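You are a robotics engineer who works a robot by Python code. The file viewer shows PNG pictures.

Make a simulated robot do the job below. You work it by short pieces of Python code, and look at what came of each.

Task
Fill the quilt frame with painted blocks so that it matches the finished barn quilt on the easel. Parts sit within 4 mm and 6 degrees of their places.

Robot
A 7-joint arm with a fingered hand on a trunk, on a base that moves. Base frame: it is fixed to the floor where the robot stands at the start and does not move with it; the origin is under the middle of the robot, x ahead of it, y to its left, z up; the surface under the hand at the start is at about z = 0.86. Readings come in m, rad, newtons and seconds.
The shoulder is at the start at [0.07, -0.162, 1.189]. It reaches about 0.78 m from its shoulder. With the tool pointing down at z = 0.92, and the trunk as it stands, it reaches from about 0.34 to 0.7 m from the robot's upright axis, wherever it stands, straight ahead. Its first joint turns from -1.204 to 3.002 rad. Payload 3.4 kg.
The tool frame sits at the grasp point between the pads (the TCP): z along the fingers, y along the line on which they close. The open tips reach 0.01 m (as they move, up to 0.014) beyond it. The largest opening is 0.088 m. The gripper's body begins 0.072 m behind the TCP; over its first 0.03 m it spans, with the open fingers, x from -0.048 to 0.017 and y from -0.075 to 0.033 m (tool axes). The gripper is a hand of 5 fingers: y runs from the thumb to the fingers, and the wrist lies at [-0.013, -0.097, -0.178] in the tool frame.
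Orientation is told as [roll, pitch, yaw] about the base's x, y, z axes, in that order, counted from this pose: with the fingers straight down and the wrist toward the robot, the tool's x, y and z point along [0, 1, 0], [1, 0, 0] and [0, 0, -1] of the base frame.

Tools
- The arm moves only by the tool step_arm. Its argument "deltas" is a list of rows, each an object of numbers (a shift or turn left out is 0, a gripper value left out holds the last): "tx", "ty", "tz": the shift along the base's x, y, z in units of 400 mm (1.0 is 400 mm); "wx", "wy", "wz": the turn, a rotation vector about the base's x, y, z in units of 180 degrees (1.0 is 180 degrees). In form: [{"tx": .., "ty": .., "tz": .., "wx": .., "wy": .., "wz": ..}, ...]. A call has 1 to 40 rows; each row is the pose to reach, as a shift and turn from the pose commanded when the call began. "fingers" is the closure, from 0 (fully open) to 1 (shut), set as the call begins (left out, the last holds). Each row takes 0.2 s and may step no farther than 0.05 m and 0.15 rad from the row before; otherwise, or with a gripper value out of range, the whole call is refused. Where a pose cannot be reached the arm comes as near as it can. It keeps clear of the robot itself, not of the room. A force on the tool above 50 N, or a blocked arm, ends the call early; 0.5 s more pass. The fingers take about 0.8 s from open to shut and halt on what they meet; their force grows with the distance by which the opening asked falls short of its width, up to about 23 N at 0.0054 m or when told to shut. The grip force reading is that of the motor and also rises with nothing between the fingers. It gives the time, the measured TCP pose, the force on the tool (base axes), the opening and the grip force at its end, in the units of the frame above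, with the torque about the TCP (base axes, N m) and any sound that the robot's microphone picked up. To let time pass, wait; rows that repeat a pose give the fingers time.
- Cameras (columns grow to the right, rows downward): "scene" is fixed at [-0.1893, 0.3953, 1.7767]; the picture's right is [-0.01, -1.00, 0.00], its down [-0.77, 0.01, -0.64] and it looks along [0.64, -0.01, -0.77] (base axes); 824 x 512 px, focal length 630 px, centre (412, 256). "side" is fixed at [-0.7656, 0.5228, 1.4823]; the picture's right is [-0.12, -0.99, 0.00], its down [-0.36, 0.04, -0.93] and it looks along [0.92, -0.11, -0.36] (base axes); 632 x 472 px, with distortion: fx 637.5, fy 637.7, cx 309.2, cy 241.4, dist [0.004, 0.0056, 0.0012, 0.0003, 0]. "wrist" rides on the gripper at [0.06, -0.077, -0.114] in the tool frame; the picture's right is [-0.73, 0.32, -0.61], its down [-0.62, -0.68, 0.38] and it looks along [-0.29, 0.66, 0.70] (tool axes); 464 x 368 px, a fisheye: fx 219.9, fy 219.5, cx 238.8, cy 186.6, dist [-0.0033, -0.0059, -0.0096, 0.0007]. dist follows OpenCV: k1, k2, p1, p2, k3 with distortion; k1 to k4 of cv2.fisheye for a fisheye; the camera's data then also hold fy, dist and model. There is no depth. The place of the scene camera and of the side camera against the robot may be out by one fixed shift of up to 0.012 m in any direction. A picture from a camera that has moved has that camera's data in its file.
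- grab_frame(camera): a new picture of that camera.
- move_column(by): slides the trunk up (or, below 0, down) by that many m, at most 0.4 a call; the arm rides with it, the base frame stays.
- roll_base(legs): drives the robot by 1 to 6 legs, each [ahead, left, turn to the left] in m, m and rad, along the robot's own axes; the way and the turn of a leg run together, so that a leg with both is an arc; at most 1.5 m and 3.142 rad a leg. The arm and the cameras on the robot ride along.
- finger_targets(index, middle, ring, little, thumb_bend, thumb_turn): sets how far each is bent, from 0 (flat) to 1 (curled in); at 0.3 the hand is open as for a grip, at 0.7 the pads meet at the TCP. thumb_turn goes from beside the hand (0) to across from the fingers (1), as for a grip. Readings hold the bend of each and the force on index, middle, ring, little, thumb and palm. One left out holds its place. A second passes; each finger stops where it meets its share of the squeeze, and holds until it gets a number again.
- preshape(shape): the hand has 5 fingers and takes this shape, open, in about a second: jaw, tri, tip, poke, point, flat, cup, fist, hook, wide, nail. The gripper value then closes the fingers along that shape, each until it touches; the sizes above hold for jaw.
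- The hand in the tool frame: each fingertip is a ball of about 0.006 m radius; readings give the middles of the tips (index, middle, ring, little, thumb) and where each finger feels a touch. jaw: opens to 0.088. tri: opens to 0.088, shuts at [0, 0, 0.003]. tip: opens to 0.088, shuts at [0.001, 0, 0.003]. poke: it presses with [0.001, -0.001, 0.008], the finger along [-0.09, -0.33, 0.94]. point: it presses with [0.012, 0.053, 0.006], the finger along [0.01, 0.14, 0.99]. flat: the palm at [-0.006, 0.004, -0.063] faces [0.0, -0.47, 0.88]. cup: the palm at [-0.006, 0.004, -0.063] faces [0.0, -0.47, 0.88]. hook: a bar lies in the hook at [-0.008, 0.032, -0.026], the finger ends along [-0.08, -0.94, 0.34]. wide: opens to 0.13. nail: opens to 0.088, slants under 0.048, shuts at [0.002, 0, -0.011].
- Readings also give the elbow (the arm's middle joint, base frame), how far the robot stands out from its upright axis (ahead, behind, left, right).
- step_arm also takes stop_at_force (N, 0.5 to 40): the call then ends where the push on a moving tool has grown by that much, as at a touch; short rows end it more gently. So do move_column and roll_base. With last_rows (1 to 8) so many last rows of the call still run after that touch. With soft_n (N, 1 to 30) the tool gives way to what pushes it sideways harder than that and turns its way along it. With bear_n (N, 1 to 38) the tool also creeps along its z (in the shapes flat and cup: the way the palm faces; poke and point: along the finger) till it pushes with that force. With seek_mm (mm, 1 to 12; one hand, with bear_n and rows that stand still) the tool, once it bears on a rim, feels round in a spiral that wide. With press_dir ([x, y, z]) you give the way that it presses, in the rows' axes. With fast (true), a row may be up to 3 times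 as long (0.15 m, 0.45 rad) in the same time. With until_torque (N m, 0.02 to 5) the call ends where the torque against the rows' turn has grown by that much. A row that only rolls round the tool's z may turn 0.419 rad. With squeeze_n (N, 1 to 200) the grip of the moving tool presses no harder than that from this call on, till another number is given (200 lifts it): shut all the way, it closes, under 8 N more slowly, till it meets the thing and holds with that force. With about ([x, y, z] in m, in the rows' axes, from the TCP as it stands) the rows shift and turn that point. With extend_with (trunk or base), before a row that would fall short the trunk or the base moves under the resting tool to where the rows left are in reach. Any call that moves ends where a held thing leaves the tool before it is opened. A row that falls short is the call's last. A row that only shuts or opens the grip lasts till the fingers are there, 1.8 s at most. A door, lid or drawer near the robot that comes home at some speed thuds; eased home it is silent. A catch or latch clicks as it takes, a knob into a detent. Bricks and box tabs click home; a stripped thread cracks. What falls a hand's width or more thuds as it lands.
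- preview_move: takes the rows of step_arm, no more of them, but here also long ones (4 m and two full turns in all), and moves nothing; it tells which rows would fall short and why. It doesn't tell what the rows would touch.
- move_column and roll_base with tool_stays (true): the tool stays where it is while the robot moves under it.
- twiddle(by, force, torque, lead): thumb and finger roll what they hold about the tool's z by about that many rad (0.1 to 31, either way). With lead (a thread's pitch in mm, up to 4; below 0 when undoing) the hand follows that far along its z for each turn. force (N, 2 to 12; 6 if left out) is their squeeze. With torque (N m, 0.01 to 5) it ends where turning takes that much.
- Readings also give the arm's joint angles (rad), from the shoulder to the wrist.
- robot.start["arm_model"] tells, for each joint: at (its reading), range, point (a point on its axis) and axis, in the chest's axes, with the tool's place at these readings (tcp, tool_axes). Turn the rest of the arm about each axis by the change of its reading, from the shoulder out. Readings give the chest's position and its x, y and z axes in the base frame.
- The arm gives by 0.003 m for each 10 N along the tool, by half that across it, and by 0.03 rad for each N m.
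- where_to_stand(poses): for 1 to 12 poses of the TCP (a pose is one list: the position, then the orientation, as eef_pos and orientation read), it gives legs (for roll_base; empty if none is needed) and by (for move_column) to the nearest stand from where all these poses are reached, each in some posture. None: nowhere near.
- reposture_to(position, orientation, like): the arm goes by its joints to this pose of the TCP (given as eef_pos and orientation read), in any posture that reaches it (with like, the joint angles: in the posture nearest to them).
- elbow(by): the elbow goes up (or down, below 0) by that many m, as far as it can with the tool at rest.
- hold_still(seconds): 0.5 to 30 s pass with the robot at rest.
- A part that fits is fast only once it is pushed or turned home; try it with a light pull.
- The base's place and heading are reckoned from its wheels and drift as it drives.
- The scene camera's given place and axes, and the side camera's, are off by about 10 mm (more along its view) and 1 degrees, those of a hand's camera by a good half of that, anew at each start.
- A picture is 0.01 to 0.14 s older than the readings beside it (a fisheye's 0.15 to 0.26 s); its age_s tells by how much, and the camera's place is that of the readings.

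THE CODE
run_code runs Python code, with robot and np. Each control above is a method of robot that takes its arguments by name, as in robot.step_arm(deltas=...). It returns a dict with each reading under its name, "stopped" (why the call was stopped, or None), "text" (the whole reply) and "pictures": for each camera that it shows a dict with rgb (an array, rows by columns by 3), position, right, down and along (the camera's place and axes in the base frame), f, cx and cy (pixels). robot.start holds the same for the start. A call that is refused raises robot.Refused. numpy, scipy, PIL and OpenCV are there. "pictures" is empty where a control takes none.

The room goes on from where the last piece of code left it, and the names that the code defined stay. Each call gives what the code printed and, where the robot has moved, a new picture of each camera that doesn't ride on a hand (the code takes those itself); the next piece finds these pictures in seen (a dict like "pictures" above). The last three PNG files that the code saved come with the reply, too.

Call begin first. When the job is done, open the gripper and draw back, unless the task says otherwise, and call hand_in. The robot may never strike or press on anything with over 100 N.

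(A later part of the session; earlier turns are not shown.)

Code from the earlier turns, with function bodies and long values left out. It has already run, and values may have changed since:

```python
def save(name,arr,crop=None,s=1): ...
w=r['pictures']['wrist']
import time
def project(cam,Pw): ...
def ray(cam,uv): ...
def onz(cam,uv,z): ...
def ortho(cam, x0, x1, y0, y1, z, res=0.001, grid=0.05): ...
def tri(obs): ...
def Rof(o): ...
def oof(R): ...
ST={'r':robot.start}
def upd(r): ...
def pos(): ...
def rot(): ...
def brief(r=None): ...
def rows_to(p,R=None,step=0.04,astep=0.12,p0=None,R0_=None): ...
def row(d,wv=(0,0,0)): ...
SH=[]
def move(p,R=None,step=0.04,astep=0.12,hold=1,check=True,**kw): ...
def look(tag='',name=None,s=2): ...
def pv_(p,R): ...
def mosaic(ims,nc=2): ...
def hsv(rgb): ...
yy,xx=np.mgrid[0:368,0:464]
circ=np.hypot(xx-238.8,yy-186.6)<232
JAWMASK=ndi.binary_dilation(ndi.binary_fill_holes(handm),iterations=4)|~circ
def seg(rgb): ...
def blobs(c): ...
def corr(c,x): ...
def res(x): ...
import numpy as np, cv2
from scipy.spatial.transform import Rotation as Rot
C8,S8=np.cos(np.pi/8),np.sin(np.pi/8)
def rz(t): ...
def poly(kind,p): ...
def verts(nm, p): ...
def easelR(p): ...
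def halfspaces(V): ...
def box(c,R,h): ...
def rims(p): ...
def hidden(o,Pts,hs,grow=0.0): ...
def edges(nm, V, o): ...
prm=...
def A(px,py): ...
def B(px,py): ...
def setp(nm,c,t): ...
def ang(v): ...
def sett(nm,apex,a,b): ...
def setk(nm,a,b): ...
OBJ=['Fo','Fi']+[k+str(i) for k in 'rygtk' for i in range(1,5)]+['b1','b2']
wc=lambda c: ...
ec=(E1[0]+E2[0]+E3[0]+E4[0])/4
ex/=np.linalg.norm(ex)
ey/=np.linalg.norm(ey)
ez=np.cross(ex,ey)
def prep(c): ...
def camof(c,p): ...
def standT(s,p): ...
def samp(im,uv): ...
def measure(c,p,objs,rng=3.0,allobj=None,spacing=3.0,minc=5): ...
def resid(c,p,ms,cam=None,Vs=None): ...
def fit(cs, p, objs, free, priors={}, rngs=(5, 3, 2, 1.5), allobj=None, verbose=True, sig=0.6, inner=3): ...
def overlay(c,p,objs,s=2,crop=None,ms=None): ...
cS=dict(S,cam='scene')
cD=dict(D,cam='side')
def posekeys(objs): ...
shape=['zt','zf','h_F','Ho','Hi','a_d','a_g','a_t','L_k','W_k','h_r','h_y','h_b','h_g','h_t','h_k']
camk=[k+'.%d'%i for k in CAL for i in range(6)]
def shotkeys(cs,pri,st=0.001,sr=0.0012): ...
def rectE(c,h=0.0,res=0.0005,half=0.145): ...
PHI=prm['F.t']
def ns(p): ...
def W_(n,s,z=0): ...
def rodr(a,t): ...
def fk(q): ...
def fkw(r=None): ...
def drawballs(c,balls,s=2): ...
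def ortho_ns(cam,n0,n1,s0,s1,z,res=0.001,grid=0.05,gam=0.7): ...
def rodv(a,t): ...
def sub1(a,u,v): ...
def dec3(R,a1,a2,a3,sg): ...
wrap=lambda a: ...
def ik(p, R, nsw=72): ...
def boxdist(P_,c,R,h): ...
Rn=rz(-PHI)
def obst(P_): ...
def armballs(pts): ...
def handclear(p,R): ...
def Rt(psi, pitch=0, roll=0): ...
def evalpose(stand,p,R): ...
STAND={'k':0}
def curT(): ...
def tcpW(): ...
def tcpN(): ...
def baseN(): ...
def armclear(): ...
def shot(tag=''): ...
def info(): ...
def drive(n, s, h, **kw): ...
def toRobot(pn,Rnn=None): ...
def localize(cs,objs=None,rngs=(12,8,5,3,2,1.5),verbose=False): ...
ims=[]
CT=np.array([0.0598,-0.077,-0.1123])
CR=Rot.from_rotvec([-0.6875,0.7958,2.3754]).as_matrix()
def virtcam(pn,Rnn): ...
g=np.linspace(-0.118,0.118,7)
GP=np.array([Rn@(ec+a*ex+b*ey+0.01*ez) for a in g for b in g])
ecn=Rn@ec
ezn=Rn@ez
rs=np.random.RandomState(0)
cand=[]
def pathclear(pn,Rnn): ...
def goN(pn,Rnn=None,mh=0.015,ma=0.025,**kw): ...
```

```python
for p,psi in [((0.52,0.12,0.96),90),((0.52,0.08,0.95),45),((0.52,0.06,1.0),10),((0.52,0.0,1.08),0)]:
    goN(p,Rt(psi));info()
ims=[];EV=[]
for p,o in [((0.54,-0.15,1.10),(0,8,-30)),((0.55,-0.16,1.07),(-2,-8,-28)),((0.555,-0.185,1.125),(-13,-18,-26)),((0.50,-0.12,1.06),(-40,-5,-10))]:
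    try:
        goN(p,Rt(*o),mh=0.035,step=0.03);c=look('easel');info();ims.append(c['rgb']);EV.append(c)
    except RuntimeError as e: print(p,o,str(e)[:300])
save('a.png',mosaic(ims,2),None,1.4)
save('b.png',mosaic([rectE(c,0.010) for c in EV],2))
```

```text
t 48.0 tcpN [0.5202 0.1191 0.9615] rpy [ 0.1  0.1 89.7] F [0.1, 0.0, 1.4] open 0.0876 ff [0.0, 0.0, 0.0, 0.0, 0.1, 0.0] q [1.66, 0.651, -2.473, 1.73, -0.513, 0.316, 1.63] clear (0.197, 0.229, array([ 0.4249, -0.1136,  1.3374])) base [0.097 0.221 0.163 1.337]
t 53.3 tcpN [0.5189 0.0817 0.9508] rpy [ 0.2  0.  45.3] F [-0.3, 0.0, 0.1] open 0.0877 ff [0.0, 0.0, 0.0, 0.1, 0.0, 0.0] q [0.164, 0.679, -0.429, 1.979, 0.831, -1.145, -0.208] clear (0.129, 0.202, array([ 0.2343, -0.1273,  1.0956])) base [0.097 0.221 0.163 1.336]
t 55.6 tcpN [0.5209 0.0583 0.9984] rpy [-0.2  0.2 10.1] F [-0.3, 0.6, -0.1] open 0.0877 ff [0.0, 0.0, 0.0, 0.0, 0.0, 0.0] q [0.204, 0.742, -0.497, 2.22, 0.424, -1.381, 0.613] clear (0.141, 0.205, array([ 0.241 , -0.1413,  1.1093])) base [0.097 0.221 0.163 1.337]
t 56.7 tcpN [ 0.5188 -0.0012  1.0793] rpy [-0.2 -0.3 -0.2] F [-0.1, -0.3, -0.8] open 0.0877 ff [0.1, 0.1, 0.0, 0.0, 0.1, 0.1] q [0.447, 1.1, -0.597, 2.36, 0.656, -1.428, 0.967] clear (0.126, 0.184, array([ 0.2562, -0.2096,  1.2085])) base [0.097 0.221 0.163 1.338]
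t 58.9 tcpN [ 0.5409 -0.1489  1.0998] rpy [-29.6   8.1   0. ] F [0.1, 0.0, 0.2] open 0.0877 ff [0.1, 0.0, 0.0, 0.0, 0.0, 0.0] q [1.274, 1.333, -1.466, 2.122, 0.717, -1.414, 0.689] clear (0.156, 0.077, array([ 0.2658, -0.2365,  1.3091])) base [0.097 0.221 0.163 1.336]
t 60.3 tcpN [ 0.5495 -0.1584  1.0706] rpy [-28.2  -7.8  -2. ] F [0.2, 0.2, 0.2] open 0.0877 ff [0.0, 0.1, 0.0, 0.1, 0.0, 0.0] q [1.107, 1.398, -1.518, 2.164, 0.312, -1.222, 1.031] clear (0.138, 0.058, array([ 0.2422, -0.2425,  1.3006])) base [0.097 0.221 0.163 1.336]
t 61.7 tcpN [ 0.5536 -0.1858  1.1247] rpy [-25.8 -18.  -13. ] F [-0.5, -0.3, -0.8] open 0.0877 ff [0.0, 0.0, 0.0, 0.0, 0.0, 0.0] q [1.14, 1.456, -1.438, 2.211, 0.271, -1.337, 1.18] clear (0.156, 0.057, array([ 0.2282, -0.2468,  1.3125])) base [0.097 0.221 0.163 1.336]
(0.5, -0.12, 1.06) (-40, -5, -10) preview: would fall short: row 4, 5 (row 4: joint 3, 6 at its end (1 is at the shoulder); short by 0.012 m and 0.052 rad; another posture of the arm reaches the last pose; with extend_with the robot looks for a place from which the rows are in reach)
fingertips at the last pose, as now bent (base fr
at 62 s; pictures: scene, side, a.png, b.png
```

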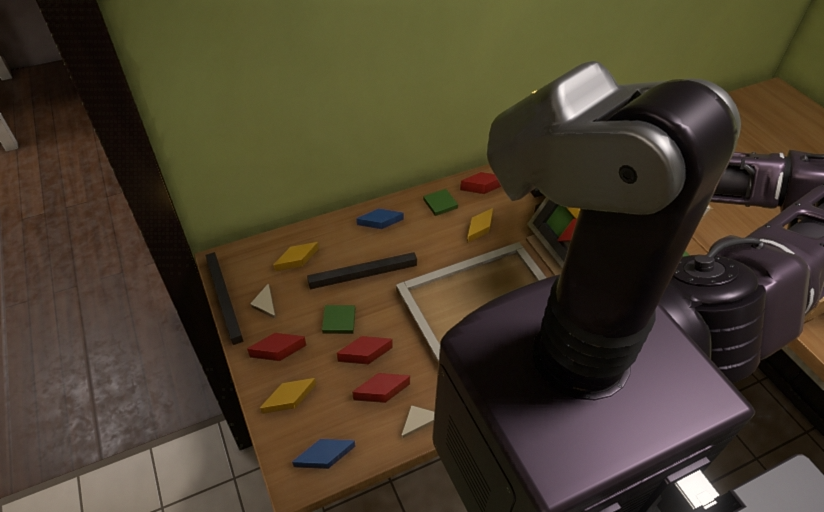

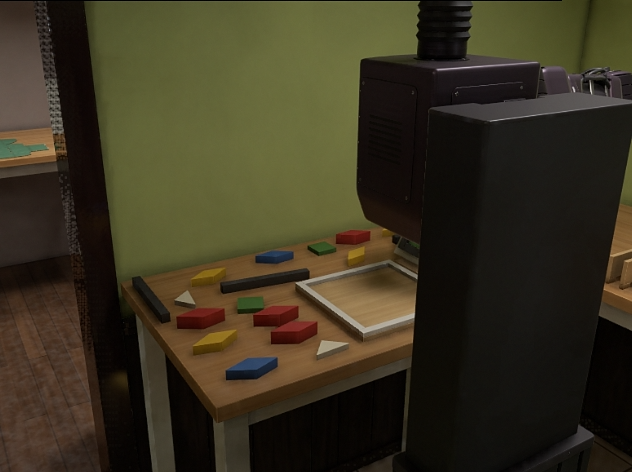

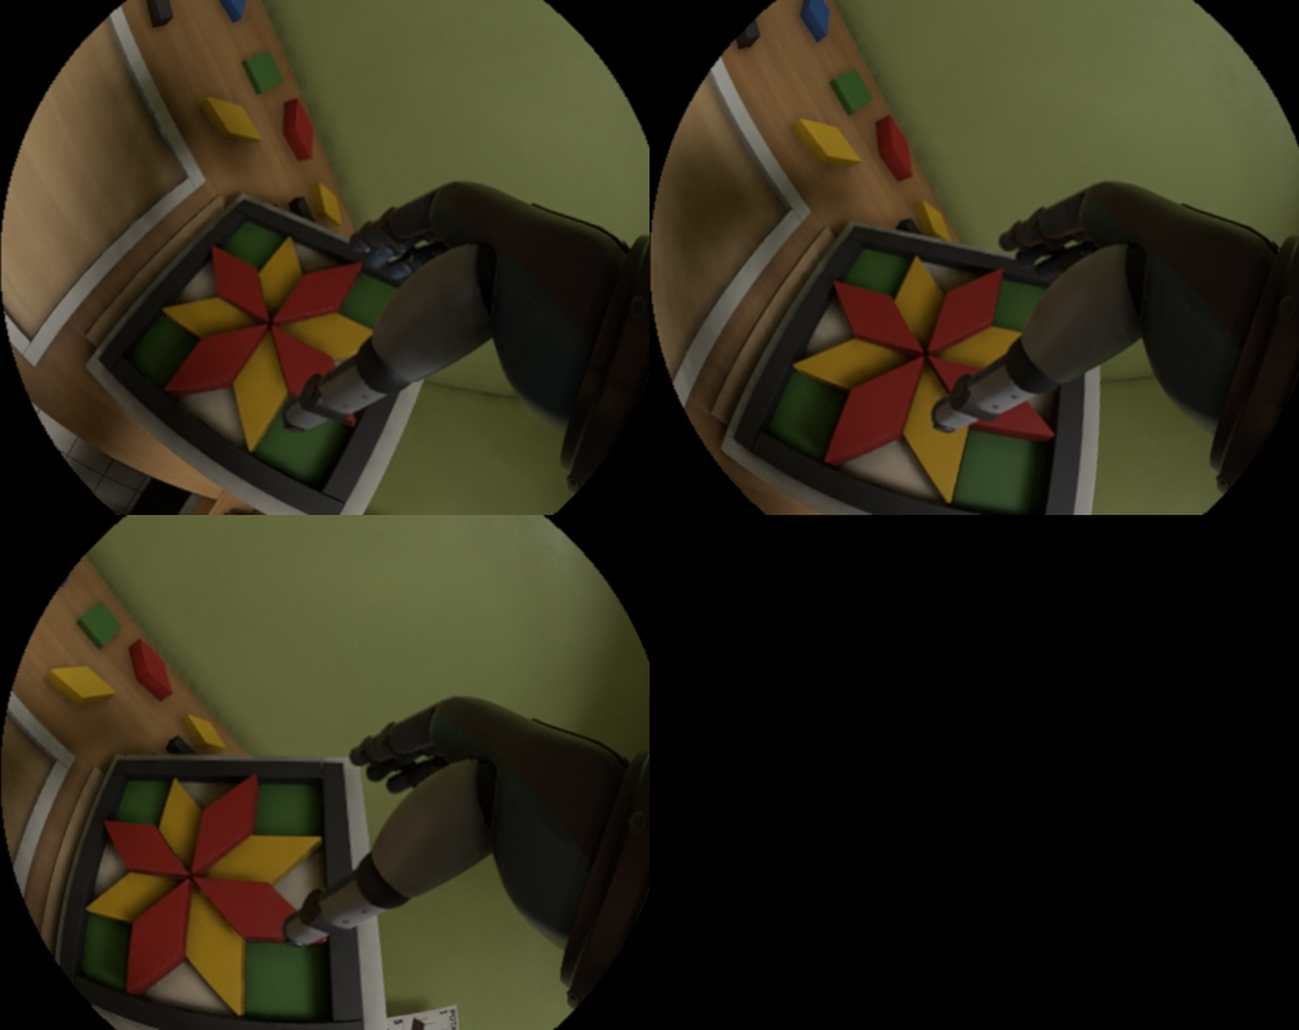

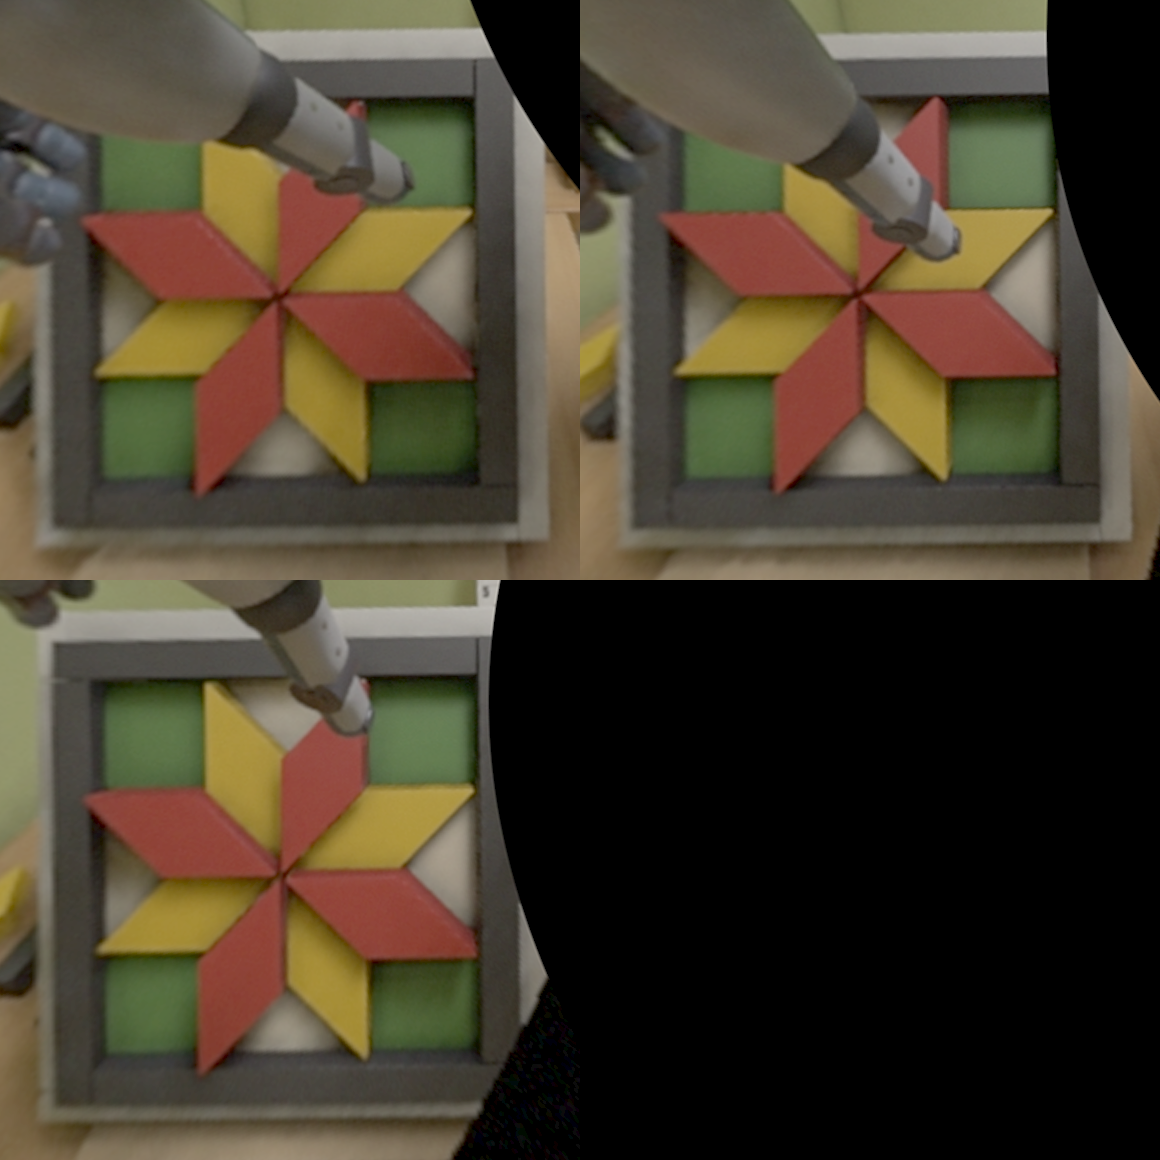

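```python
pri={k:(0,0.02) for k in camk}
for i in range(6): pri['wrist.%d'%i]=(0,0.006 if i<3 else 0.01)
sk=shotkeys(SH,pri,0.0007,0.001)
stk=['s1.%d'%i for i in range(6)]
for i,k in enumerate(stk): pri[k]=(0,[.01,.01,.001,.001,.001,.02][i])
prm['h_F']=0.011;prm['zf']=0.872;shape2=[k for k in shape if k!='h_F']
t0=time.time()
out=fit([cS,cD]+SH,prm,OBJ,posekeys(OBJ)+shape2+camk+sk+stk,pri,rngs=(3,2,1.5,1.2))
print(time.time()-t0)
for k in shape2+camk[12:]+stk: print(k,round(prm[k],5),round(out['sd'][k],5))
E_=np.array([[prm['c%d.%d'%(c['id'],i)] for i in range(6)] for c in SH]);T_=np.array([(c['tcp']+c['R']@CT-c['position']) for c in SH])
print(E_.std(0)*1000,T_.std(0)*1000,(E_[:,:3]-T_).std(0)*1000,[np.corrcoef(E_[:,i],T_[:,i])[0,1] for i in range(3)])
```

```text
rng 3 n 13411 med 0.145 in1 0.88
rng 2 n 13234 med 0.133 in1 0.89
rng 1.5 n 13141 med 0.127 in1 0.9
rng 1.2 n 12695 med 0.12 in1 0.94
8.203081846237183
zt 0.85827 0.0013
zf 0.86831 0.00129
Ho 0.13216 0.00015
Hi 0.11625 0.00014
a_d 0.05444 0.00011
a_g 0.05487 0.00017
a_t 0.05473 0.00019
L_k 0.20945 0.00043
W_k 0.01856 0.00015
h_r 0.02699 0.00012
h_y 0.01905 0.00016
h_b 0.01892 0.00013
h_g 0.01091 0.00016
h_t 0.01105 0.00016
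h_k 0.01993 0.00013
wrist.0 -0.00244 0.00077
wrist.1 0.00392 0.0005
wrist.2 0.00576 0.00073
wrist.3 0.00042 0.0007
wrist.4 -0.00616 0.00056
wrist.5 0.00112 0.0007
s1.0 -0.0005 0.0004
s1.1 0.00148 0.00043
s1.2 -0.00044 0.00037
s1.3 -0.0004 0.00049
s1.4 -0.00069 0.00049
s1.5 0.002 0.00058
[0.4818 0.4553 0.4573 0.3786 0.4159 0.5627] [0.8594 0.8599 0.665 ] [0.6306 0.7226 0.5597] [np.float64(0.6920313981791798), np.float64(0.5423248563333424), np.float64(0.5558982190211197)]
at 62 s; pictures: none, as the robot has not moved
```

```python
def pattern(an,dk,sk_):
    T={}
    H=an*(1+np.sqrt(2)/2)
    for k in range(4):
        a=k*np.pi/2;R=rz(a)[:2,:2]
        T['y',k]=(*(rz(a+np.pi/8)[:2,0]*an*C8),a+np.pi/8)
        T['r',k]=(*(rz(a-np.pi/8)[:2,0]*an*C8),a-np.pi/8)
        T['g',k]=(*(R@[H-an/2,H-an/2]),a)
        T['t',k]=(*(R@[H-an/np.sqrt(2)/3,0]),a+np.pi)
        T['k',k]=(*(R@[dk,sk_]),a+np.pi/2)
    return T
prm['E.t']=np.arctan2(ex[1],ex[0]);prm['E.tilt']=np.arcsin(ex[2])
e0=ec-0.008*ez;prm['E.x'],prm['E.y'],prm['E.z']=e0+0.003*ey-0.001*ex
EO=[]
for (k,i),(x,y,t) in pattern(0.056,0.1056,0.01).items():
    nm=k+str(5+i);EO.append(nm);setp(nm,(x,y),t);prm[nm+'.easel']=1
ecs=[dict(c,noeasel=True) for c in EV+[SH[0],SH[1],SH[4],SH[5]]]
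Ek=['E.x','E.y','E.z','E.t','E.tilt']
EO2=[n for n in EO if n[0] in 'ry']
out=fit(ecs,prm,EO2,Ek,{},rngs=(8,6,4,3,2),allobj=EO)
out=fit(ecs,prm,EO,['E.z','E.t','E.tilt']+posekeys(EO),{k:(prm[k],0.002 if k[-1]!='t' else 0.005) for k in posekeys(EO)},rngs=(2,1.5,1.2,1.2),allobj=EO)
print([prm[k] for k in Ek],np.degrees(prm['E.tilt']))
c0=np.mean([[prm[n+'.x'],prm[n+'.y']] for n in EO2],0);print(c0)
for k in 'rygtk':
    for i in range(4):
        nm=k+str(5+i);a=i*np.pi/2+{'y':np.pi/8,'r':-np.pi/8}.get(k,0)
        print(nm,rz(-a)[:2,:2]@(np.array([prm[nm+'.x'],prm[nm+'.y']])-c0)*1000,round(np.degrees(prm[nm+'.t']-a),2),round(out['sd'][nm+'.x']*1000,2),round(out['sd'][nm+'.y']*1000,2))
save('a.png',overlay(ecs[2],prm,EO2+EO[4::5],4.5,(20,150,300,368)))
```

```text
rng 8 n 1824 med 0.349 in1 0.72
rng 6 n 1833 med 0.307 in1 0.76
rng 4 n 1799 med 0.238 in1 0.82
rng 3 n 1756 med 0.224 in1 0.85
rng 2 n 1712 med 0.212 in1 0.87
rng 2 n 3897 med 0.224 in1 0.8
rng 1.5 n 3703 med 0.217 in1 0.82
rng 1.2 n 3521 med 0.196 in1 0.88
rng 1.2 n 3492 med 0.198 in1 0.88
[np.float64(0.5999323280955138), np.float64(0.018447026828642132), np.float64(0.9899878927952622), np.float64(-1.1505567703459674), np.float64(1.0798515631257883)] 61.87093706771247
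[0.0003 0.0001]
r5 [52.0051 -0.1699] -0.02 0.27 0.1
r6 [52.1935  0.1916] 0.02 0.22 0.27
r7 [51.8122  0.1488] -0.05 0.24 0.14
r8 [51.7477  0.1077] -0.04 0.2 0.22
y5 [52.0462  0.1282] -0.1 0.29 0.17
y6 [52.0713  0.3068] 0.01 0.23 0.27
y7 [52.0652  0.1986] 0.13 0.27 0.14
y8 [52.0135  0.1588] 0.19 0.21 0.13
g5 [67.1687 67.654 ] 0.01 0.29 0.31
g6 [67.5375 67.4718] 0.01 0.49 0.38
g7 [66.9689 65.9992] 0.01 0.38 0.62
g8 [67.625  67.2462] 0.1 0.24 0.19
t5 [82.3948  0.2959] 180.06 0.37 0.33
t6 [82.0895  0.6767] 179.93 1.18 0.25
t7 [81.9578  0.0802] 180.04 0.23 0.72
t8 [80.4567  2.2547] 180.05 0.34 0.22
k5 [105.3574   9.7244] 90.15 0.24 0.51
k6 [105.0499   9.7988] 90.08 0.57 0.2
k7 [105.2553  10.1338] 90.14 0.21 0.46
k8 [105.2377   9.9673] 90.1 0.43 0.09
at 62 s; pictures: a.png
```

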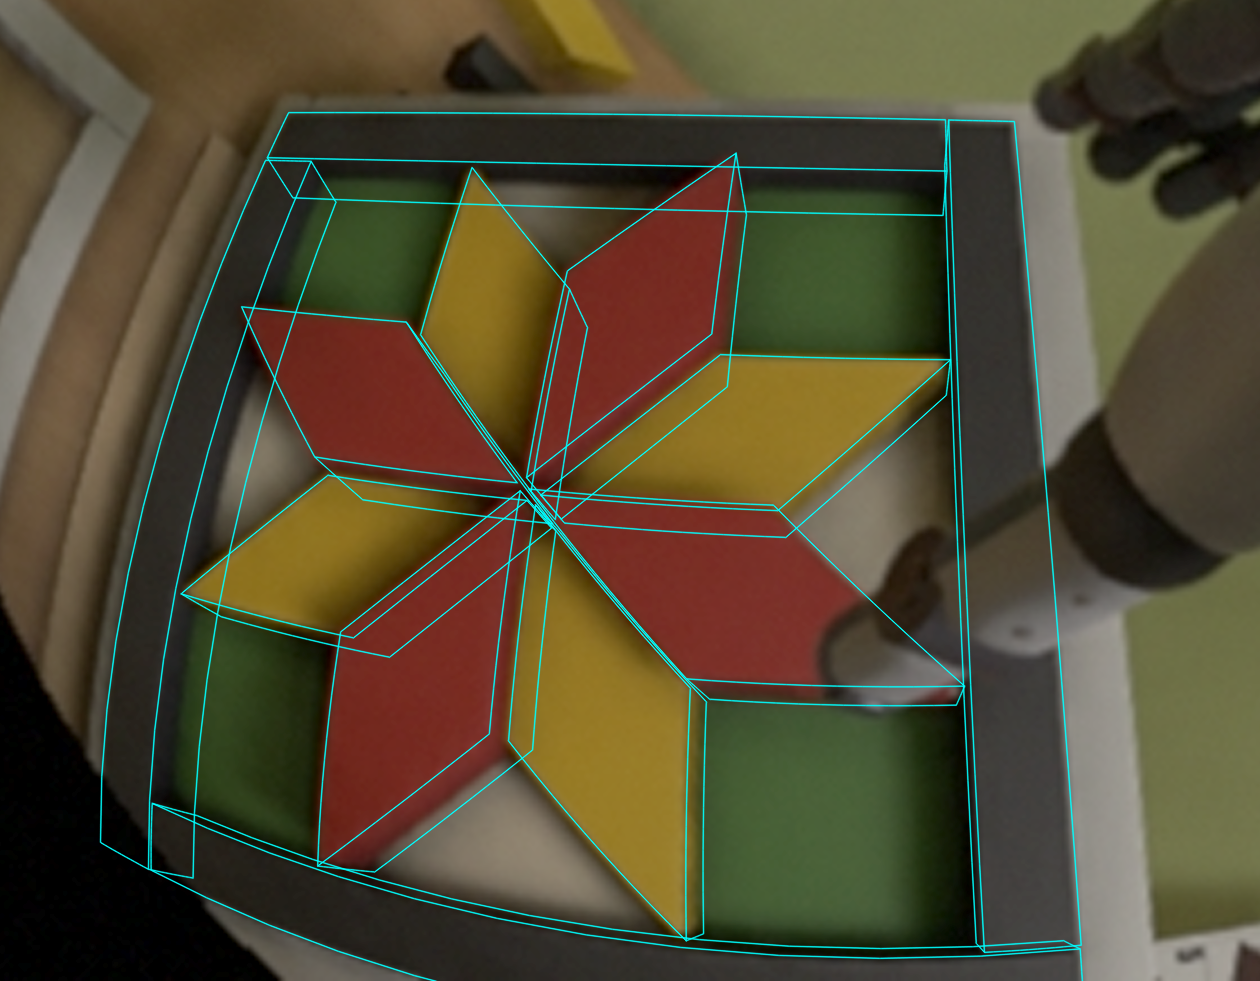

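```python
goN((0.52,-0.05,1.10),Rt(0,0,-10));goN((0.52,0.06,1.0),Rt(10));info()
print(robot.elbow(by=0.05)['elbow'])
ims=[]
for shp in('tri','tip'):
    r=upd(robot.preshape(shape=shp))
    for f in(0,0.3,0.5,0.7,1.0):
        r=upd(robot.step_arm(deltas=[row([0,0,0])]*2,fingers=f));r=upd(robot.hold_still(seconds=0.5))
        print(shp,f,r['opening'],r['bend'],r['fingertips'])
        if f in(0.5,0.7,1.0): ims.append(shot(shp)['rgb'])
    r=upd(robot.step_arm(deltas=[row([0,0,0])]*2,fingers=0))
save('a.png',(255*(mosaic([i[120:340,150:400] for i in ims],3)/255.)**0.6),None,2)
```

```text
t 64.9 tcpN [0.5178 0.0584 1.0003] rpy [-0.3 -0.1 10. ] F [-0.2, -1.1, -0.4] open 0.0877 ff [0.0, 0.0, 0.0, 0.0, 0.0, 0.0] q [0.986, 1.065, -1.532, 2.238, 0.428, -1.114, 1.25] clear (0.107, 0.206, array([ 0.3143, -0.1969,  1.2425])) base [0.098 0.221 0.15  1.339]
[0.3887, -0.0392, 1.2861]
tri 0 0.0863 [0.31, 0.3, 0.95, 0.96, 0.3, 0.97] [[0.0074, 0.0489, 0.0023], [-0.0072, 0.0506, 0.0024], [-0.0216, -0.006, -0.0457], [-0.03, -0.0076, -0.0508], [0.0001, -0.0498, 0.0009]]
tri 0.3 0.0604 [0.42, 0.42, 0.95, 0.96, 0.43, 0.99] [[0.0076, 0.0368, 0.003], [-0.0071, 0.0374, 0.0039], [-0.0216, -0.006, -0.0457], [-0.0311, -0.0066, -0.0521], [0.0002, -0.0378, 0.0023]]
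tri 0.5 0.0435 [0.5, 0.5, 0.95, 0.96, 0.5, 1.0] [[0.0072, 0.0277, 0.0026], [-0.0074, 0.0278, 0.0035], [-0.0208, -0.0062, -0.0468], [-0.0311, -0.0066, -0.0521], [0.0, -0.0285, 0.0022]]
tri 0.7 0.0279 [0.58, 0.58, 0.95, 0.96, 0.57, 1.0] [[0.0073, 0.0193, 0.0027], [-0.0065, 0.0194, 0.003], [-0.0217, -0.0062, -0.0457], [-0.0307, -0.0072, -0.0517], [0.0002, -0.0195, 0.0019]]
tri 1.0 0.0 [0.71, 0.72, 0.99, 1.0, 0.74, 1.0] [[0.0068, -0.0014, 0.0022], [-0.0082, 0.0001, 0.001], [-0.0214, -0.0064, -0.0513], [-0.0302, -0.0056, -0.0567], [0.0003, 0.0004, 0.0003]]
tip 0 0.0774 [0.31, 0.93, 0.95, 0.96, 0.35, 0.97] [[0.0016, 0.049, 0.0016], [-0.0079, -0.003, -0.0405], [-0.0211, -0.0063, -0.0461], [-0.0304, -0.0068, -0.0522], [0.0007, -0.0502, 0.0006]]
tip 0.3 0.0593 [0.42, 0.93, 0.95, 0.96, 0.41, 1.0] [[0.0015, 0.0353, 0.0032], [-0.007, -0.003, -0.0391], [-0.0213, -0.0059, -0.048], [-0.0304, -0.0068, -0.0522], [0.0001, -0.0379, 0.0018]]
tip 0.5 0.0433 [0.5, 0.93, 0.95, 0.96, 0.5, 1.0] [[-0.0005, 0.028, 0.0026], [-0.0072, -0.003, -0.0398], [-0.0213, -0.0059, -0.048], [-0.0304, -0.0068, -0.0522], [0.0, -0.0283, 0.0018]]
tip 0.7 0.0236 [0.57, 0.93, 0.95, 0.96, 0.59, 1.0] [[-0.0007, 0.0187, 0.0035], [-0.0064, -0.0028, -0.0382], [-0.0213, -0.0059, -0.0458], [-0.0318, -0.0071, -0.052], [-0.0013, -0.0199, 0.0034]]
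tip 1.0 0.0001 [0.77, 0.97, 1.0, 1.0, 0.74, 1.0] [[0.0047, -0.0133, -0.0038], [-0.0068, -0.0005, -0.0453], [-0.0215, -0.0056, -0.0527], [-0.0299, -0.0053, -0.0572], [-0.005, 0.0092, -0.0029]]
at 97 s; pictures: scene, side, a.png
```

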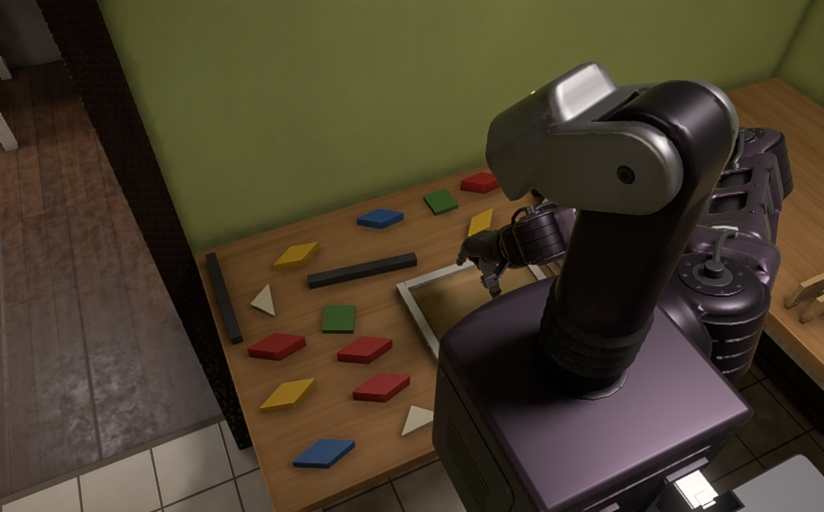

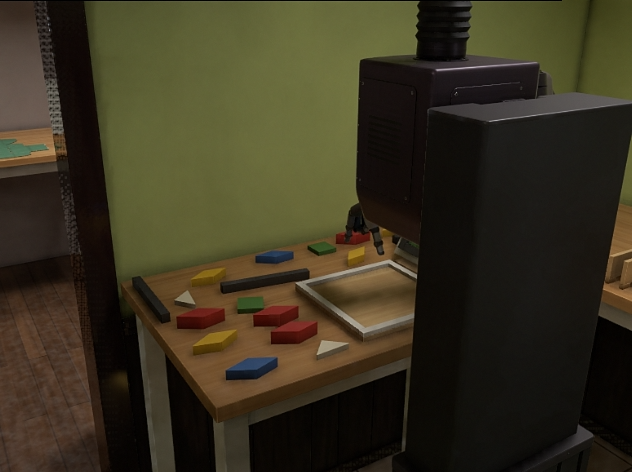

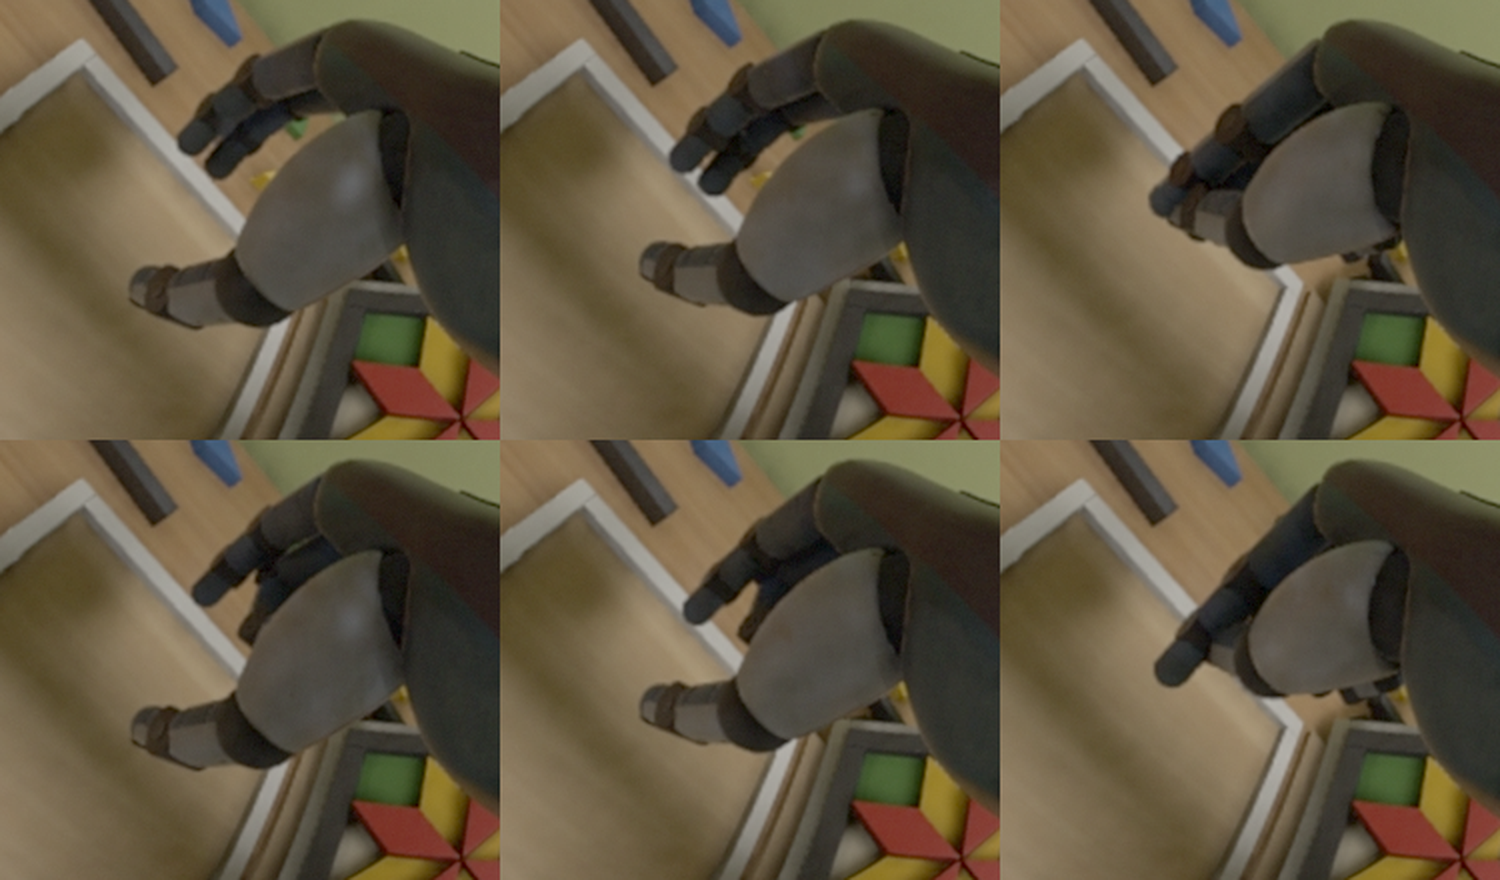

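```python
def toolcam():
    x=np.array([prm['wrist.%d'%i] for i in range(6)]);Rc=CR@Rot.from_rotvec(x[3:]).as_matrix()
    return dict(position=CT+CR@x[:3],right=Rc[:,0],down=Rc[:,1],along=Rc[:,2],f=219.9,fy=219.5,cx=238.8,cy=186.6,dist=w['dist'],model='fisheye')
CT=np.mean([c['R'].T@(c['position']-c['tcp']) for c in SH],0);CR=Rot.from_matrix([c['R'].T@np.stack([c['right'],c['down'],c['along']],1) for c in SH]).mean().as_matrix();print(CT)
def handmask(r):
    if r['shape']=='jaw' and r['opening']>0.085: return JAWMASK
    tips=project(toolcam(),np.array(r['fingertips']));M=np.zeros((368,464),np.uint8)
    def cap(a,ra,b,rb):
        for t in np.linspace(0,1,14): cv2.circle(M,tuple(int(round(v)) for v in np.array(a)*(1-t)+np.array(b)*t),int(ra*(1-t)+rb*t+0.5),1,-1)
    th=tips[4];mcp=np.array([281,265])+(th-[224,263.5])*np.array([0.25,0.35])*(1 if th[1]<263.5 else 0.3)
    cap(th,13,th*0.75+mcp*0.25+[0,2],17);cap(th*0.75+mcp*0.25+[0,2],17,mcp,23);cap(mcp,23,(312,222),46)
    pip=np.array([275,160])+(tips[0]-[246.5,190])*0.4
    cap(tips[0],10.5,pip,16);cap(pip,16,(320,152),22);cap(tips[1],10,pip+[18,14],17)
    if r['shape']=='jaw':
        cap(tips[2],10,pip+[30,22],17);cap(tips[3],9,pip+[40,30],17)
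    cap((300,180),22,(330,200),30)
    return (M>0)|(JAWMASK&(xx>310))|~circ
def shot(tag=''):
    c=dict(robot.grab_frame(camera='wrist')['pictures']['wrist'])
    c['tcp']=pos();c['R']=rot();c['tag']=tag;c['reading']={k:v for k,v in ST['r'].items() if k not in('pictures',)}
    c['id']=len(SH);c['stand']=STAND['k'];c['mask']=handmask(ST['r']);SH.append(c);return c
def grip(f,**kw): return upd(robot.step_arm(deltas=[row([0,0,0])]*2,fingers=float(f),**kw))
upd(robot.preshape(shape='tri'));grip(0.5)
FN,FS=ns([prm['F.x'],prm['F.y']])[:2];PHI_F=prm['F.t'];print(FN,FS,np.degrees(PHI_F-PHI))
goN((FN,FS,0.90),Rt(0),step=0.03);info()
r=upd(robot.step_arm(deltas=[row([0,0,-0.002*k]) for k in range(1,16)],stop_at_force=2));print(r['text'])
c=look('touch');info();print(ST['r']['text'])
im=c['rgb'].copy();im=(255*(im/255.)**0.6).astype(np.uint8);im=cv2.resize(im,None,fx=4,fy=4,interpolation=cv2.INTER_CUBIC)
tc=toolcam()
for t in ST['r']['fingertips']:
    uv=project(tc,np.array(t));cv2.circle(im,tuple(int(v) for v in (uv+.5)*4),int(0.006/np.linalg.norm(t-tc['position'])*220*4),(0,255,255),1,cv2.LINE_AA)
cn,_=cv2.findContours(cv2.resize(c['mask'].astype(np.uint8),None,fx=4,fy=4,interpolation=cv2.INTER_NEAREST),cv2.RETR_LIST,cv2.CHAIN_APPROX_NONE);cv2.drawContours(im,cn,-1,(255,0,0),1)
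save('a.png',im[440:1340,640:1600])
upd(robot.step_arm(deltas=[row([0,0,0.01*k]) for k in range(1,5)]))
pri={};sk=shotkeys([c],pri,0.002,0.002);o=fit([c],prm,OBJ,sk,pri,rngs=(3,2,1.5));print([round(prm[k],4) for k in sk],camof(c,prm)['position'])
```

```text
[ 0.0604 -0.0767 -0.1122]
0.5184782950003561 0.014717668218188968 -0.02403770424350432
t 100.3 tcpN [0.52   0.0163 0.9017] rpy [0.1 0.1 0.2] F [0.3, 0.4, 0.0] open 0.0436 ff [0.1, 0.1, 0.1, 0.0, 0.0, 0.1] q [1.079, 0.995, -1.958, 1.969, 0.131, -0.923, 1.698] clear (0.098, 0.119, array([ 0.331 , -0.1866,  1.2359])) base [0.098 0.221 0.15  1.336]
STOPPED: stopped in row 11: the force on the tool changed by as much as was asked; the commanded pose now lies on the row's line, as far along as the tool got
time: 103.0
eef_pos: [0.4688, 0.2253, 0.8819]
orientation: [0.001, 0.003, 0.422]
force: [-0.1, -0.8, 0.9]
torque: [0.0, -0.03, -0.02]
opening: 0.0438
finger_force: 0.0
shape: tri
bend: [0.5, 0.5, 0.95, 0.96, 0.5, 1.0]
finger forces: [0.5, 0.5, 0.0, 0.0, 0.0, 0.1]
fingertips: [[0.0081, 0.0277, 0.0036], [-0.0069, 0.028, 0.0026], [-0.0219, -0.0044, -0.0468], [-0.0299, -0.0078, -0.0518], [0.0009, -0.0293, 0.0019]]
touch: [[0.0112, 0.0294, 0.0094], [-0.0103, 0.0268, 0.0099], -, -, -]
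joint angles: [1.051, 0.956, -1.976, 1.899, 0.086, -0.89, 1.745]
elbow: [0.3775, -0.0256, 1.2281]
joints allow a turn about the tool's z of: [1.571, -5.76]
trunk travel left (down, up): [-0.823, 0.117]
robot x, y, heading: [-0.001, 0.2418, 0.421]
stands out: [0.479, 0.261, 0.261, 0.474]
chest position: [0.0008, 0.2378, 1.3365]
chest axes: [[0.9122, 0.4097, -0.0002], [-0.4097, 0.9122, 0.0019], [0.001, -0.0016, 1.0]]
stopped in row 11: the force on the tool changed by as much as was asked; the commanded pose now lies on the row's line, as far along as the tool got
t 103.6 tcpN [0.5203 0.0162 0.8819] rpy [0.  0.  0.2] F [-0.4, -0.3, 2.1] open 0.0436 ff [0.0, 1.9, 0.1, 0.1, 0.1, 0.0] q [1.051, 0.956, -1.976, 1.901, 0.086, -0.892, 1.744] clear (0.093, 0.115, array([ 0.3357, -0.1791,  1.227 ])) base [0.098 0.221 0.15  1.336]
time: 103.6
eef_pos: [0.4689, 0.2256, 0.8823]
orientation: [0.001, 0.001, 0.422]
force: [-0.4, -0.3, 2.1]
mean force: [-0.36, -0.52, 1.47]
torque: [-0.02, -0.08, -0.01]
opening: 0.0436
finger_force: 0.1
shape: tri
bend: [0.5, 0.5, 0.95, 0.96, 0.5, 1.0]
finger forces: [0.0, 1.9, 0.1, 0.1, 0.1, 0.0]
fingertips: [[0.0081, 0.0277, 0.0036], [-0.0069, 0.028, 0.0026], [-0.0219, -0.0044, -0.0468], [-0.0299, -0.0078, -0.0518], [0.0009, -0.0293, 0.0019]]
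touch: [-, [-0.0106, 0.0265, 0.0102], -, -, -]
joint angles: [1.051, 0.956, -1.976, 1.901, 0.086, -0.892, 1.744]
elbow: [0.3807, -0.0264, 1.2248]
trunk travel left (down, up): [-0.823, 0.117]
robot x, y, heading: [-0.001, 0.2418, 0.421]
stands out: [0.478, 0.261, 0.261, 0.473]
chest position: [0.0008, 0.2378, 1.3365]
chest axes: [[0.9122, 0.4097, -0.0002], [-0.4097, 0.9122, 0.0018], [0.0009, -0.0016, 1.0]]
rng 3 n 454 med 0.144 in1 0.83
rng 2 n 426 med 0.162 in1 0.81
rng 1.5 n 418 med 0.157 in1 0.82
[np.float64(0.0003), np.float64(0.0018), np.float64(-0.0001), np.float64(0.0021), np.float64(-0.0002), np.float64(-0.0019)] [0.3748 0.2492 0.9867]
at 105 s; pictures: scene, side, a.png
```

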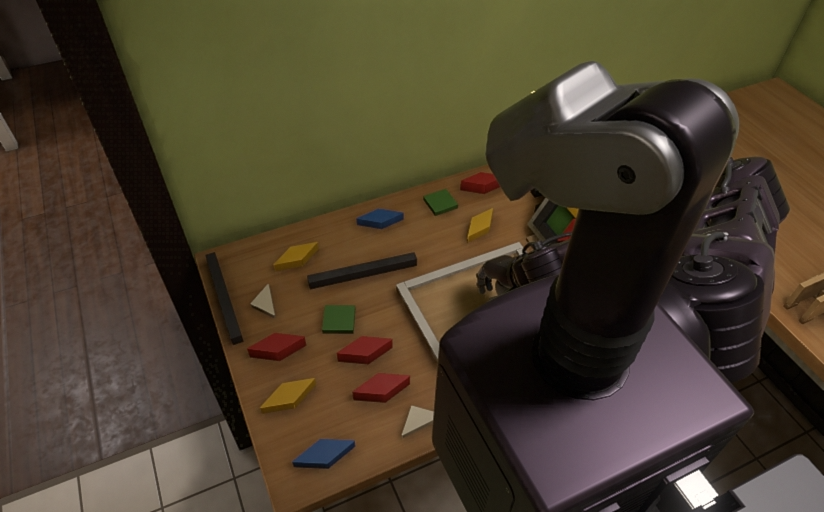

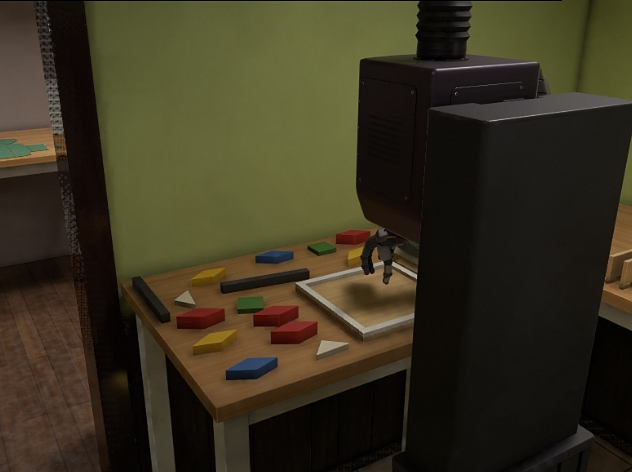

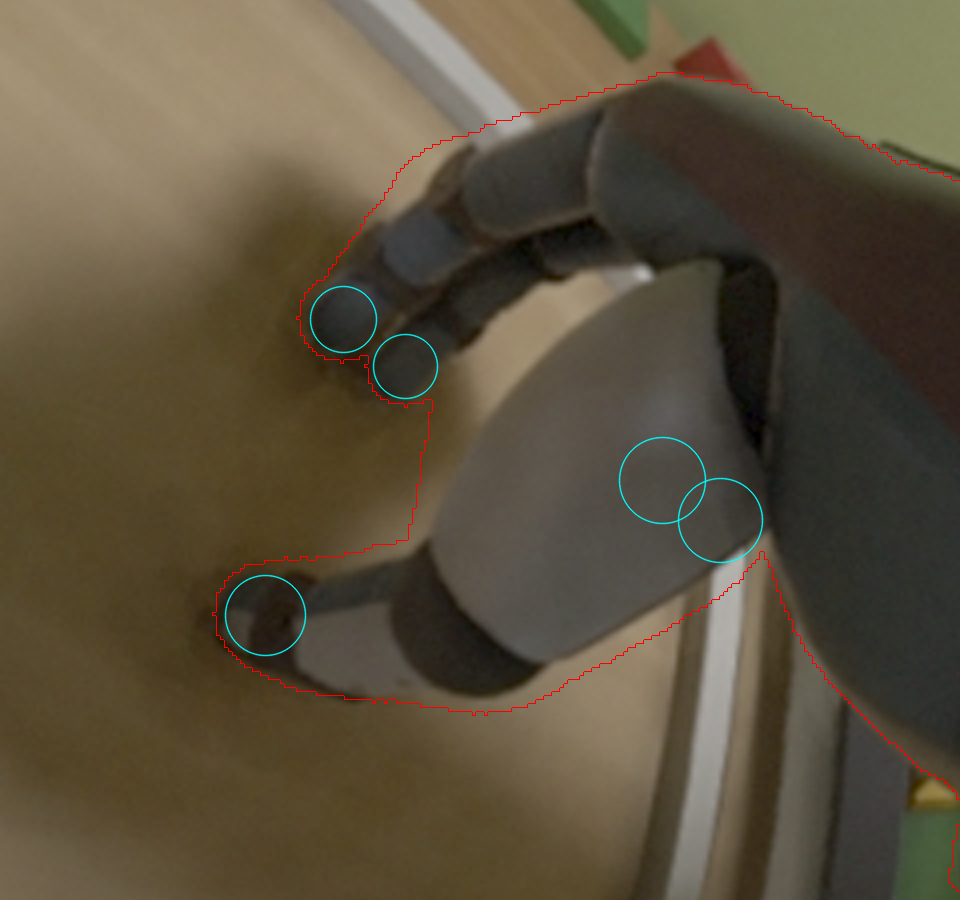

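```python
def down(dz,F=2,st=0.001,**kw):
    n=int(np.ceil(dz/st));return upd(robot.step_arm(deltas=[row([0,0,-dz*k/n]) for k in range(1,n+1)],stop_at_force=F,**kw))
def up(dz,st=0.01,**kw):
    n=int(np.ceil(dz/st));return upd(robot.step_arm(deltas=[row([0,0,dz*k/n]) for k in range(1,n+1)],**kw))
TC=[]
for p in[(FN+0.124-0.028,FS,0.90),(0.72,0.015,0.885)]:
    goN((p[0],p[1],0.92),Rt(0),step=0.03);goN(p,Rt(0),step=0.01)
    r=down(0.025,1.5);z1=r['eef_pos'][2];c=look('touch');TC.append(c);r=ST['r']
    pri={};sk=shotkeys([c],pri,0.002,0.002);o=fit([c],prm,OBJ,sk,pri,rngs=(3,2,1.5),verbose=False);cam=camof(c,prm)
    Rc=np.stack([cam['right'],cam['down'],cam['along']],1);tc=toolcam();Rtc=np.stack([tc['right'],tc['down'],tc['along']],1)
    print(z1,r['eef_pos'],r['mean force'],r['finger forces'],r.get('touch'),'vision tcp',cam['position']-Rc@Rtc.T@tc['position'],tcpW()[0])
    up(0.04)
```

```text
STOPPED: stopped in row 11: the force on the tool changed by as much as was asked; the commanded pose now lies on the row's line, as far along as the tool got
0.8928 [0.556, 0.2625, 0.8928] [0.26, 0.19, 0.0] [0.0, 0.2, 0.0, 0.0, 0.0, 0.0] None vision tcp [0.555  0.2643 0.8914] [0.5554 0.2642 0.8924]
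STOPPED: stopped in row 17: the force on the tool changed by as much as was asked; the commanded pose now lies on the row's line, as far along as the tool got
0.8697 [0.6516, 0.3059, 0.8697] [0.14, 0.61, 0.56] [0.0, 0.5, 0.0, 0.0, 0.0, 0.0] [None, [-0.0114, 0.027, 0.0102], None, None, None] vision tcp [0.6515 0.3092 0.869 ] [0.6509 0.3077 0.8693]
at 121 s; pictures: scene, side
```

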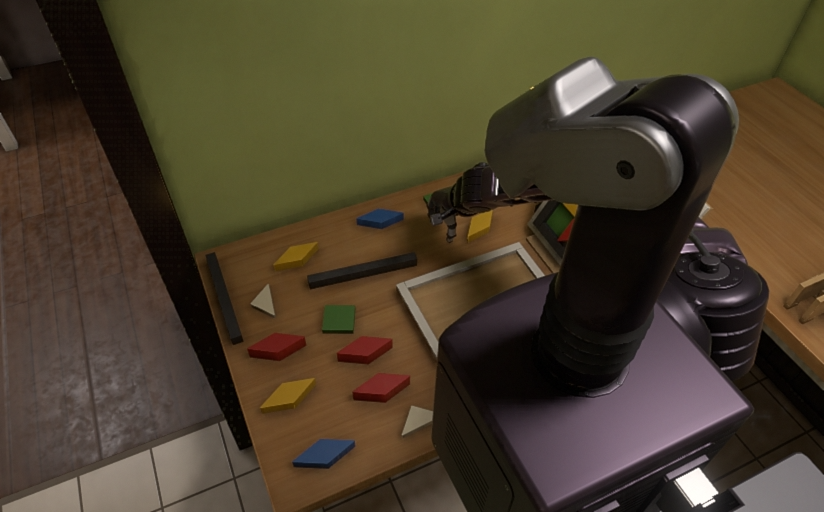

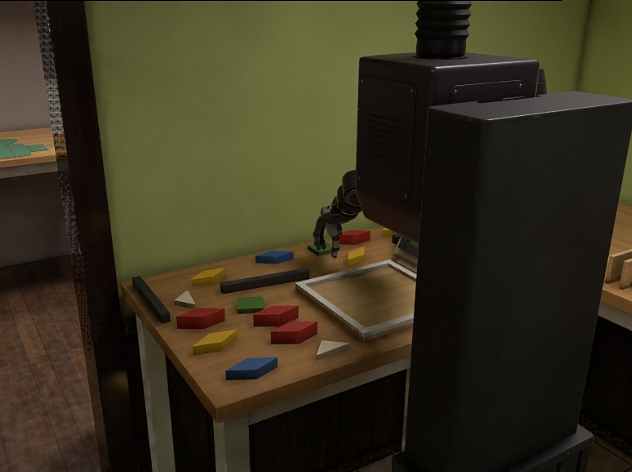

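```python
prm['h_F']=0.009;prm['zf']=0.8703
TIPB=0.0107  # lowest point of the fingertips under the TCP, in picture coordinates
def mainsc(stand,p,R):
    e=evalpose(stand,p,R)
    if e is None: return -1,None
    Q=e['Q'];sc=np.minimum(e['scs'],-Q[:,5]-0.15);sc=np.where((Q[:,2]<0.2)&(Q[:,4]>-1.2)&(Q[:,0]>0),sc,-1)
    i=sc.argmax();return min(sc[i],handclear(p,R)/0.03),Q[i]
def show(stand,pts,psis=range(-105,136,15)):
    print(stand)
    for nm,p in pts.items():
        s_=''
        for psi in psis:
            sc,_=mainsc(stand,np.array(p),Rt(psi));s_+=('|' if psi%90==0 else '')+('.' if sc<0 else str(int(min(9,10*sc))))
        print('  ',s_,nm)
pts={'near':(FN-0.09,FS,0.885),'far':(FN+0.09,FS,0.885),'left':(FN,FS+0.09,0.885),'right':(FN,FS-0.1,0.885),'hov':(FN,FS+0.1,0.95)}
for n in('t1','t2','g1','k1','k2','r1','y2','g2'): pts[n]=(*ns([prm[n+'.x'],prm[n+'.y']])[:2],0.875)
for st in[(0.1,0.22,0,1.34),(0.1,0.22,0,1.2),(0.08,0.35,0,1.3),(0.08,0.45,0,1.3),(0.08,0.45,-25,1.3),(0.06,0.55,-25,1.3),(0.15,0.2,25,1.25)]: show(st,pts)
```

```text
(0.1, 0.22, 0, 1.34)
   0|0....1|344346|6654 near
   1|112235|666666|41.. far
   .|..0011|356666|6653 left
   0|110013|543100|00.. right
   .|..0001|244566|6653 hov
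   0|000...|.12445|6656 t1
   .|......|......|.... t2
   .|..0123|456655|4... g1
   .|....34|5554..|.... k1
   .|......|......|.... k2
   .|.....0|122332|.... r1
   .|......|......|.... y2
   .|......|......|.... g2
(0.1, 0.22, 0, 1.2)
   0|0.....|..0123|4432 near
   0|001123|444445|421. far
   .|..0000|222344|4543 left
   .|.00013|343100|00.. right
   .|.01011|111234|5533 hov
   1|10000.|...001|2234 t1
   .|......|0121..|.... t2
   .|.01122|345666|642. g1
   .|..1234|566665|.... k1
   .|......|......|.... k2
   .|....01|234444|32.. r1
   .|......|......|.... y2
   .|......|......|.... g2
(0.08, 0.35, 0, 1.3)
   .|000134|410246|4432 near
   1|123456|66664.|.... far
   0|001124|566666|5431 left
   2|210013|453100|.... right
   .|000013|445666|5421 hov
   0|00....|022334|5665 t1
   .|......|333...|.... t2
   .|011233|566666|4... g1
   .|..3456|6663..|.... k1
   .|......|......|.... k2
   .|..1123|456666|53.. r1
   .|......|......|.... y2
   .|......|......|.... g2
(0.08, 0.45, 0, 1.3)
   1|123552|002353|2100 near
   2|335666|665...|.... far
   1|112346|556664|310. left
   3|310013|65....|.... right
   0|001235|566664|3200 hov
   0|0....1|233236|6654 t1
   .|....45|6653..|.... t2
   0|112235|666665|3... g1
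   .|..4566|66....|.... k1
   .|......|......|.... k2
   .|011223|466666|53.. r1
   .|......|......|.... y2
   .|......|......|.... g2
(0.08, 0.45, -25, 1.3)
   1|123466|666642|0... near
   .|..5666|4.....|.... far
   1|122356|666653|.... left
   .|310013|5.....|.... right
   0|112345|666653|1... hov
   .|..0002|445666|6543 t1
   .|......|......|.... t2
   .|..1244|5554..|.... g1
   .|......|......|.... k1
   .|......|......|.... k2
   .|...012|33332.|.... r1
   .|......|......|.... y2
   .|......|......|.... g2
(0.06, 0.55, -25, 1.3)
   2|345666|664...|.... near
   .|......|......|.... far
   2|234566|665...|.... left
   .|......|......|.... right
   1|223466|6664..|.... hov
   0|001235|666665|4321 t1
   .|......|......|.... t2
   .|...345|55....|.... g1
   .|......|......|.... k1
   .|......|......|.... k2
   .|..1234|4544..|.... r1
   .|......|......|.... y2
   .|......|......|.... g2
(0.15, 0.2, 25, 1.25)
   .|......|..0011|2233 near
   .|...002|032113|5532 far
   0|0.....|.0011.|2455 left
   .|...011|232100|00.. right
   0|......|....01|2.33 hov
   1|1100..|......|0011 t1
   .|..0122|346666|64.. t2
   .|.00001|124566|6664 g1
   .|001122|356666|6431 k1
   .|......|45665.|.... k2
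   .|.00111|223566|6664 r1
   .|...234|566666|.... y2
   .|.23464|3100..|.... g2
at 121 s; pictures: none, as the robot has not moved
```

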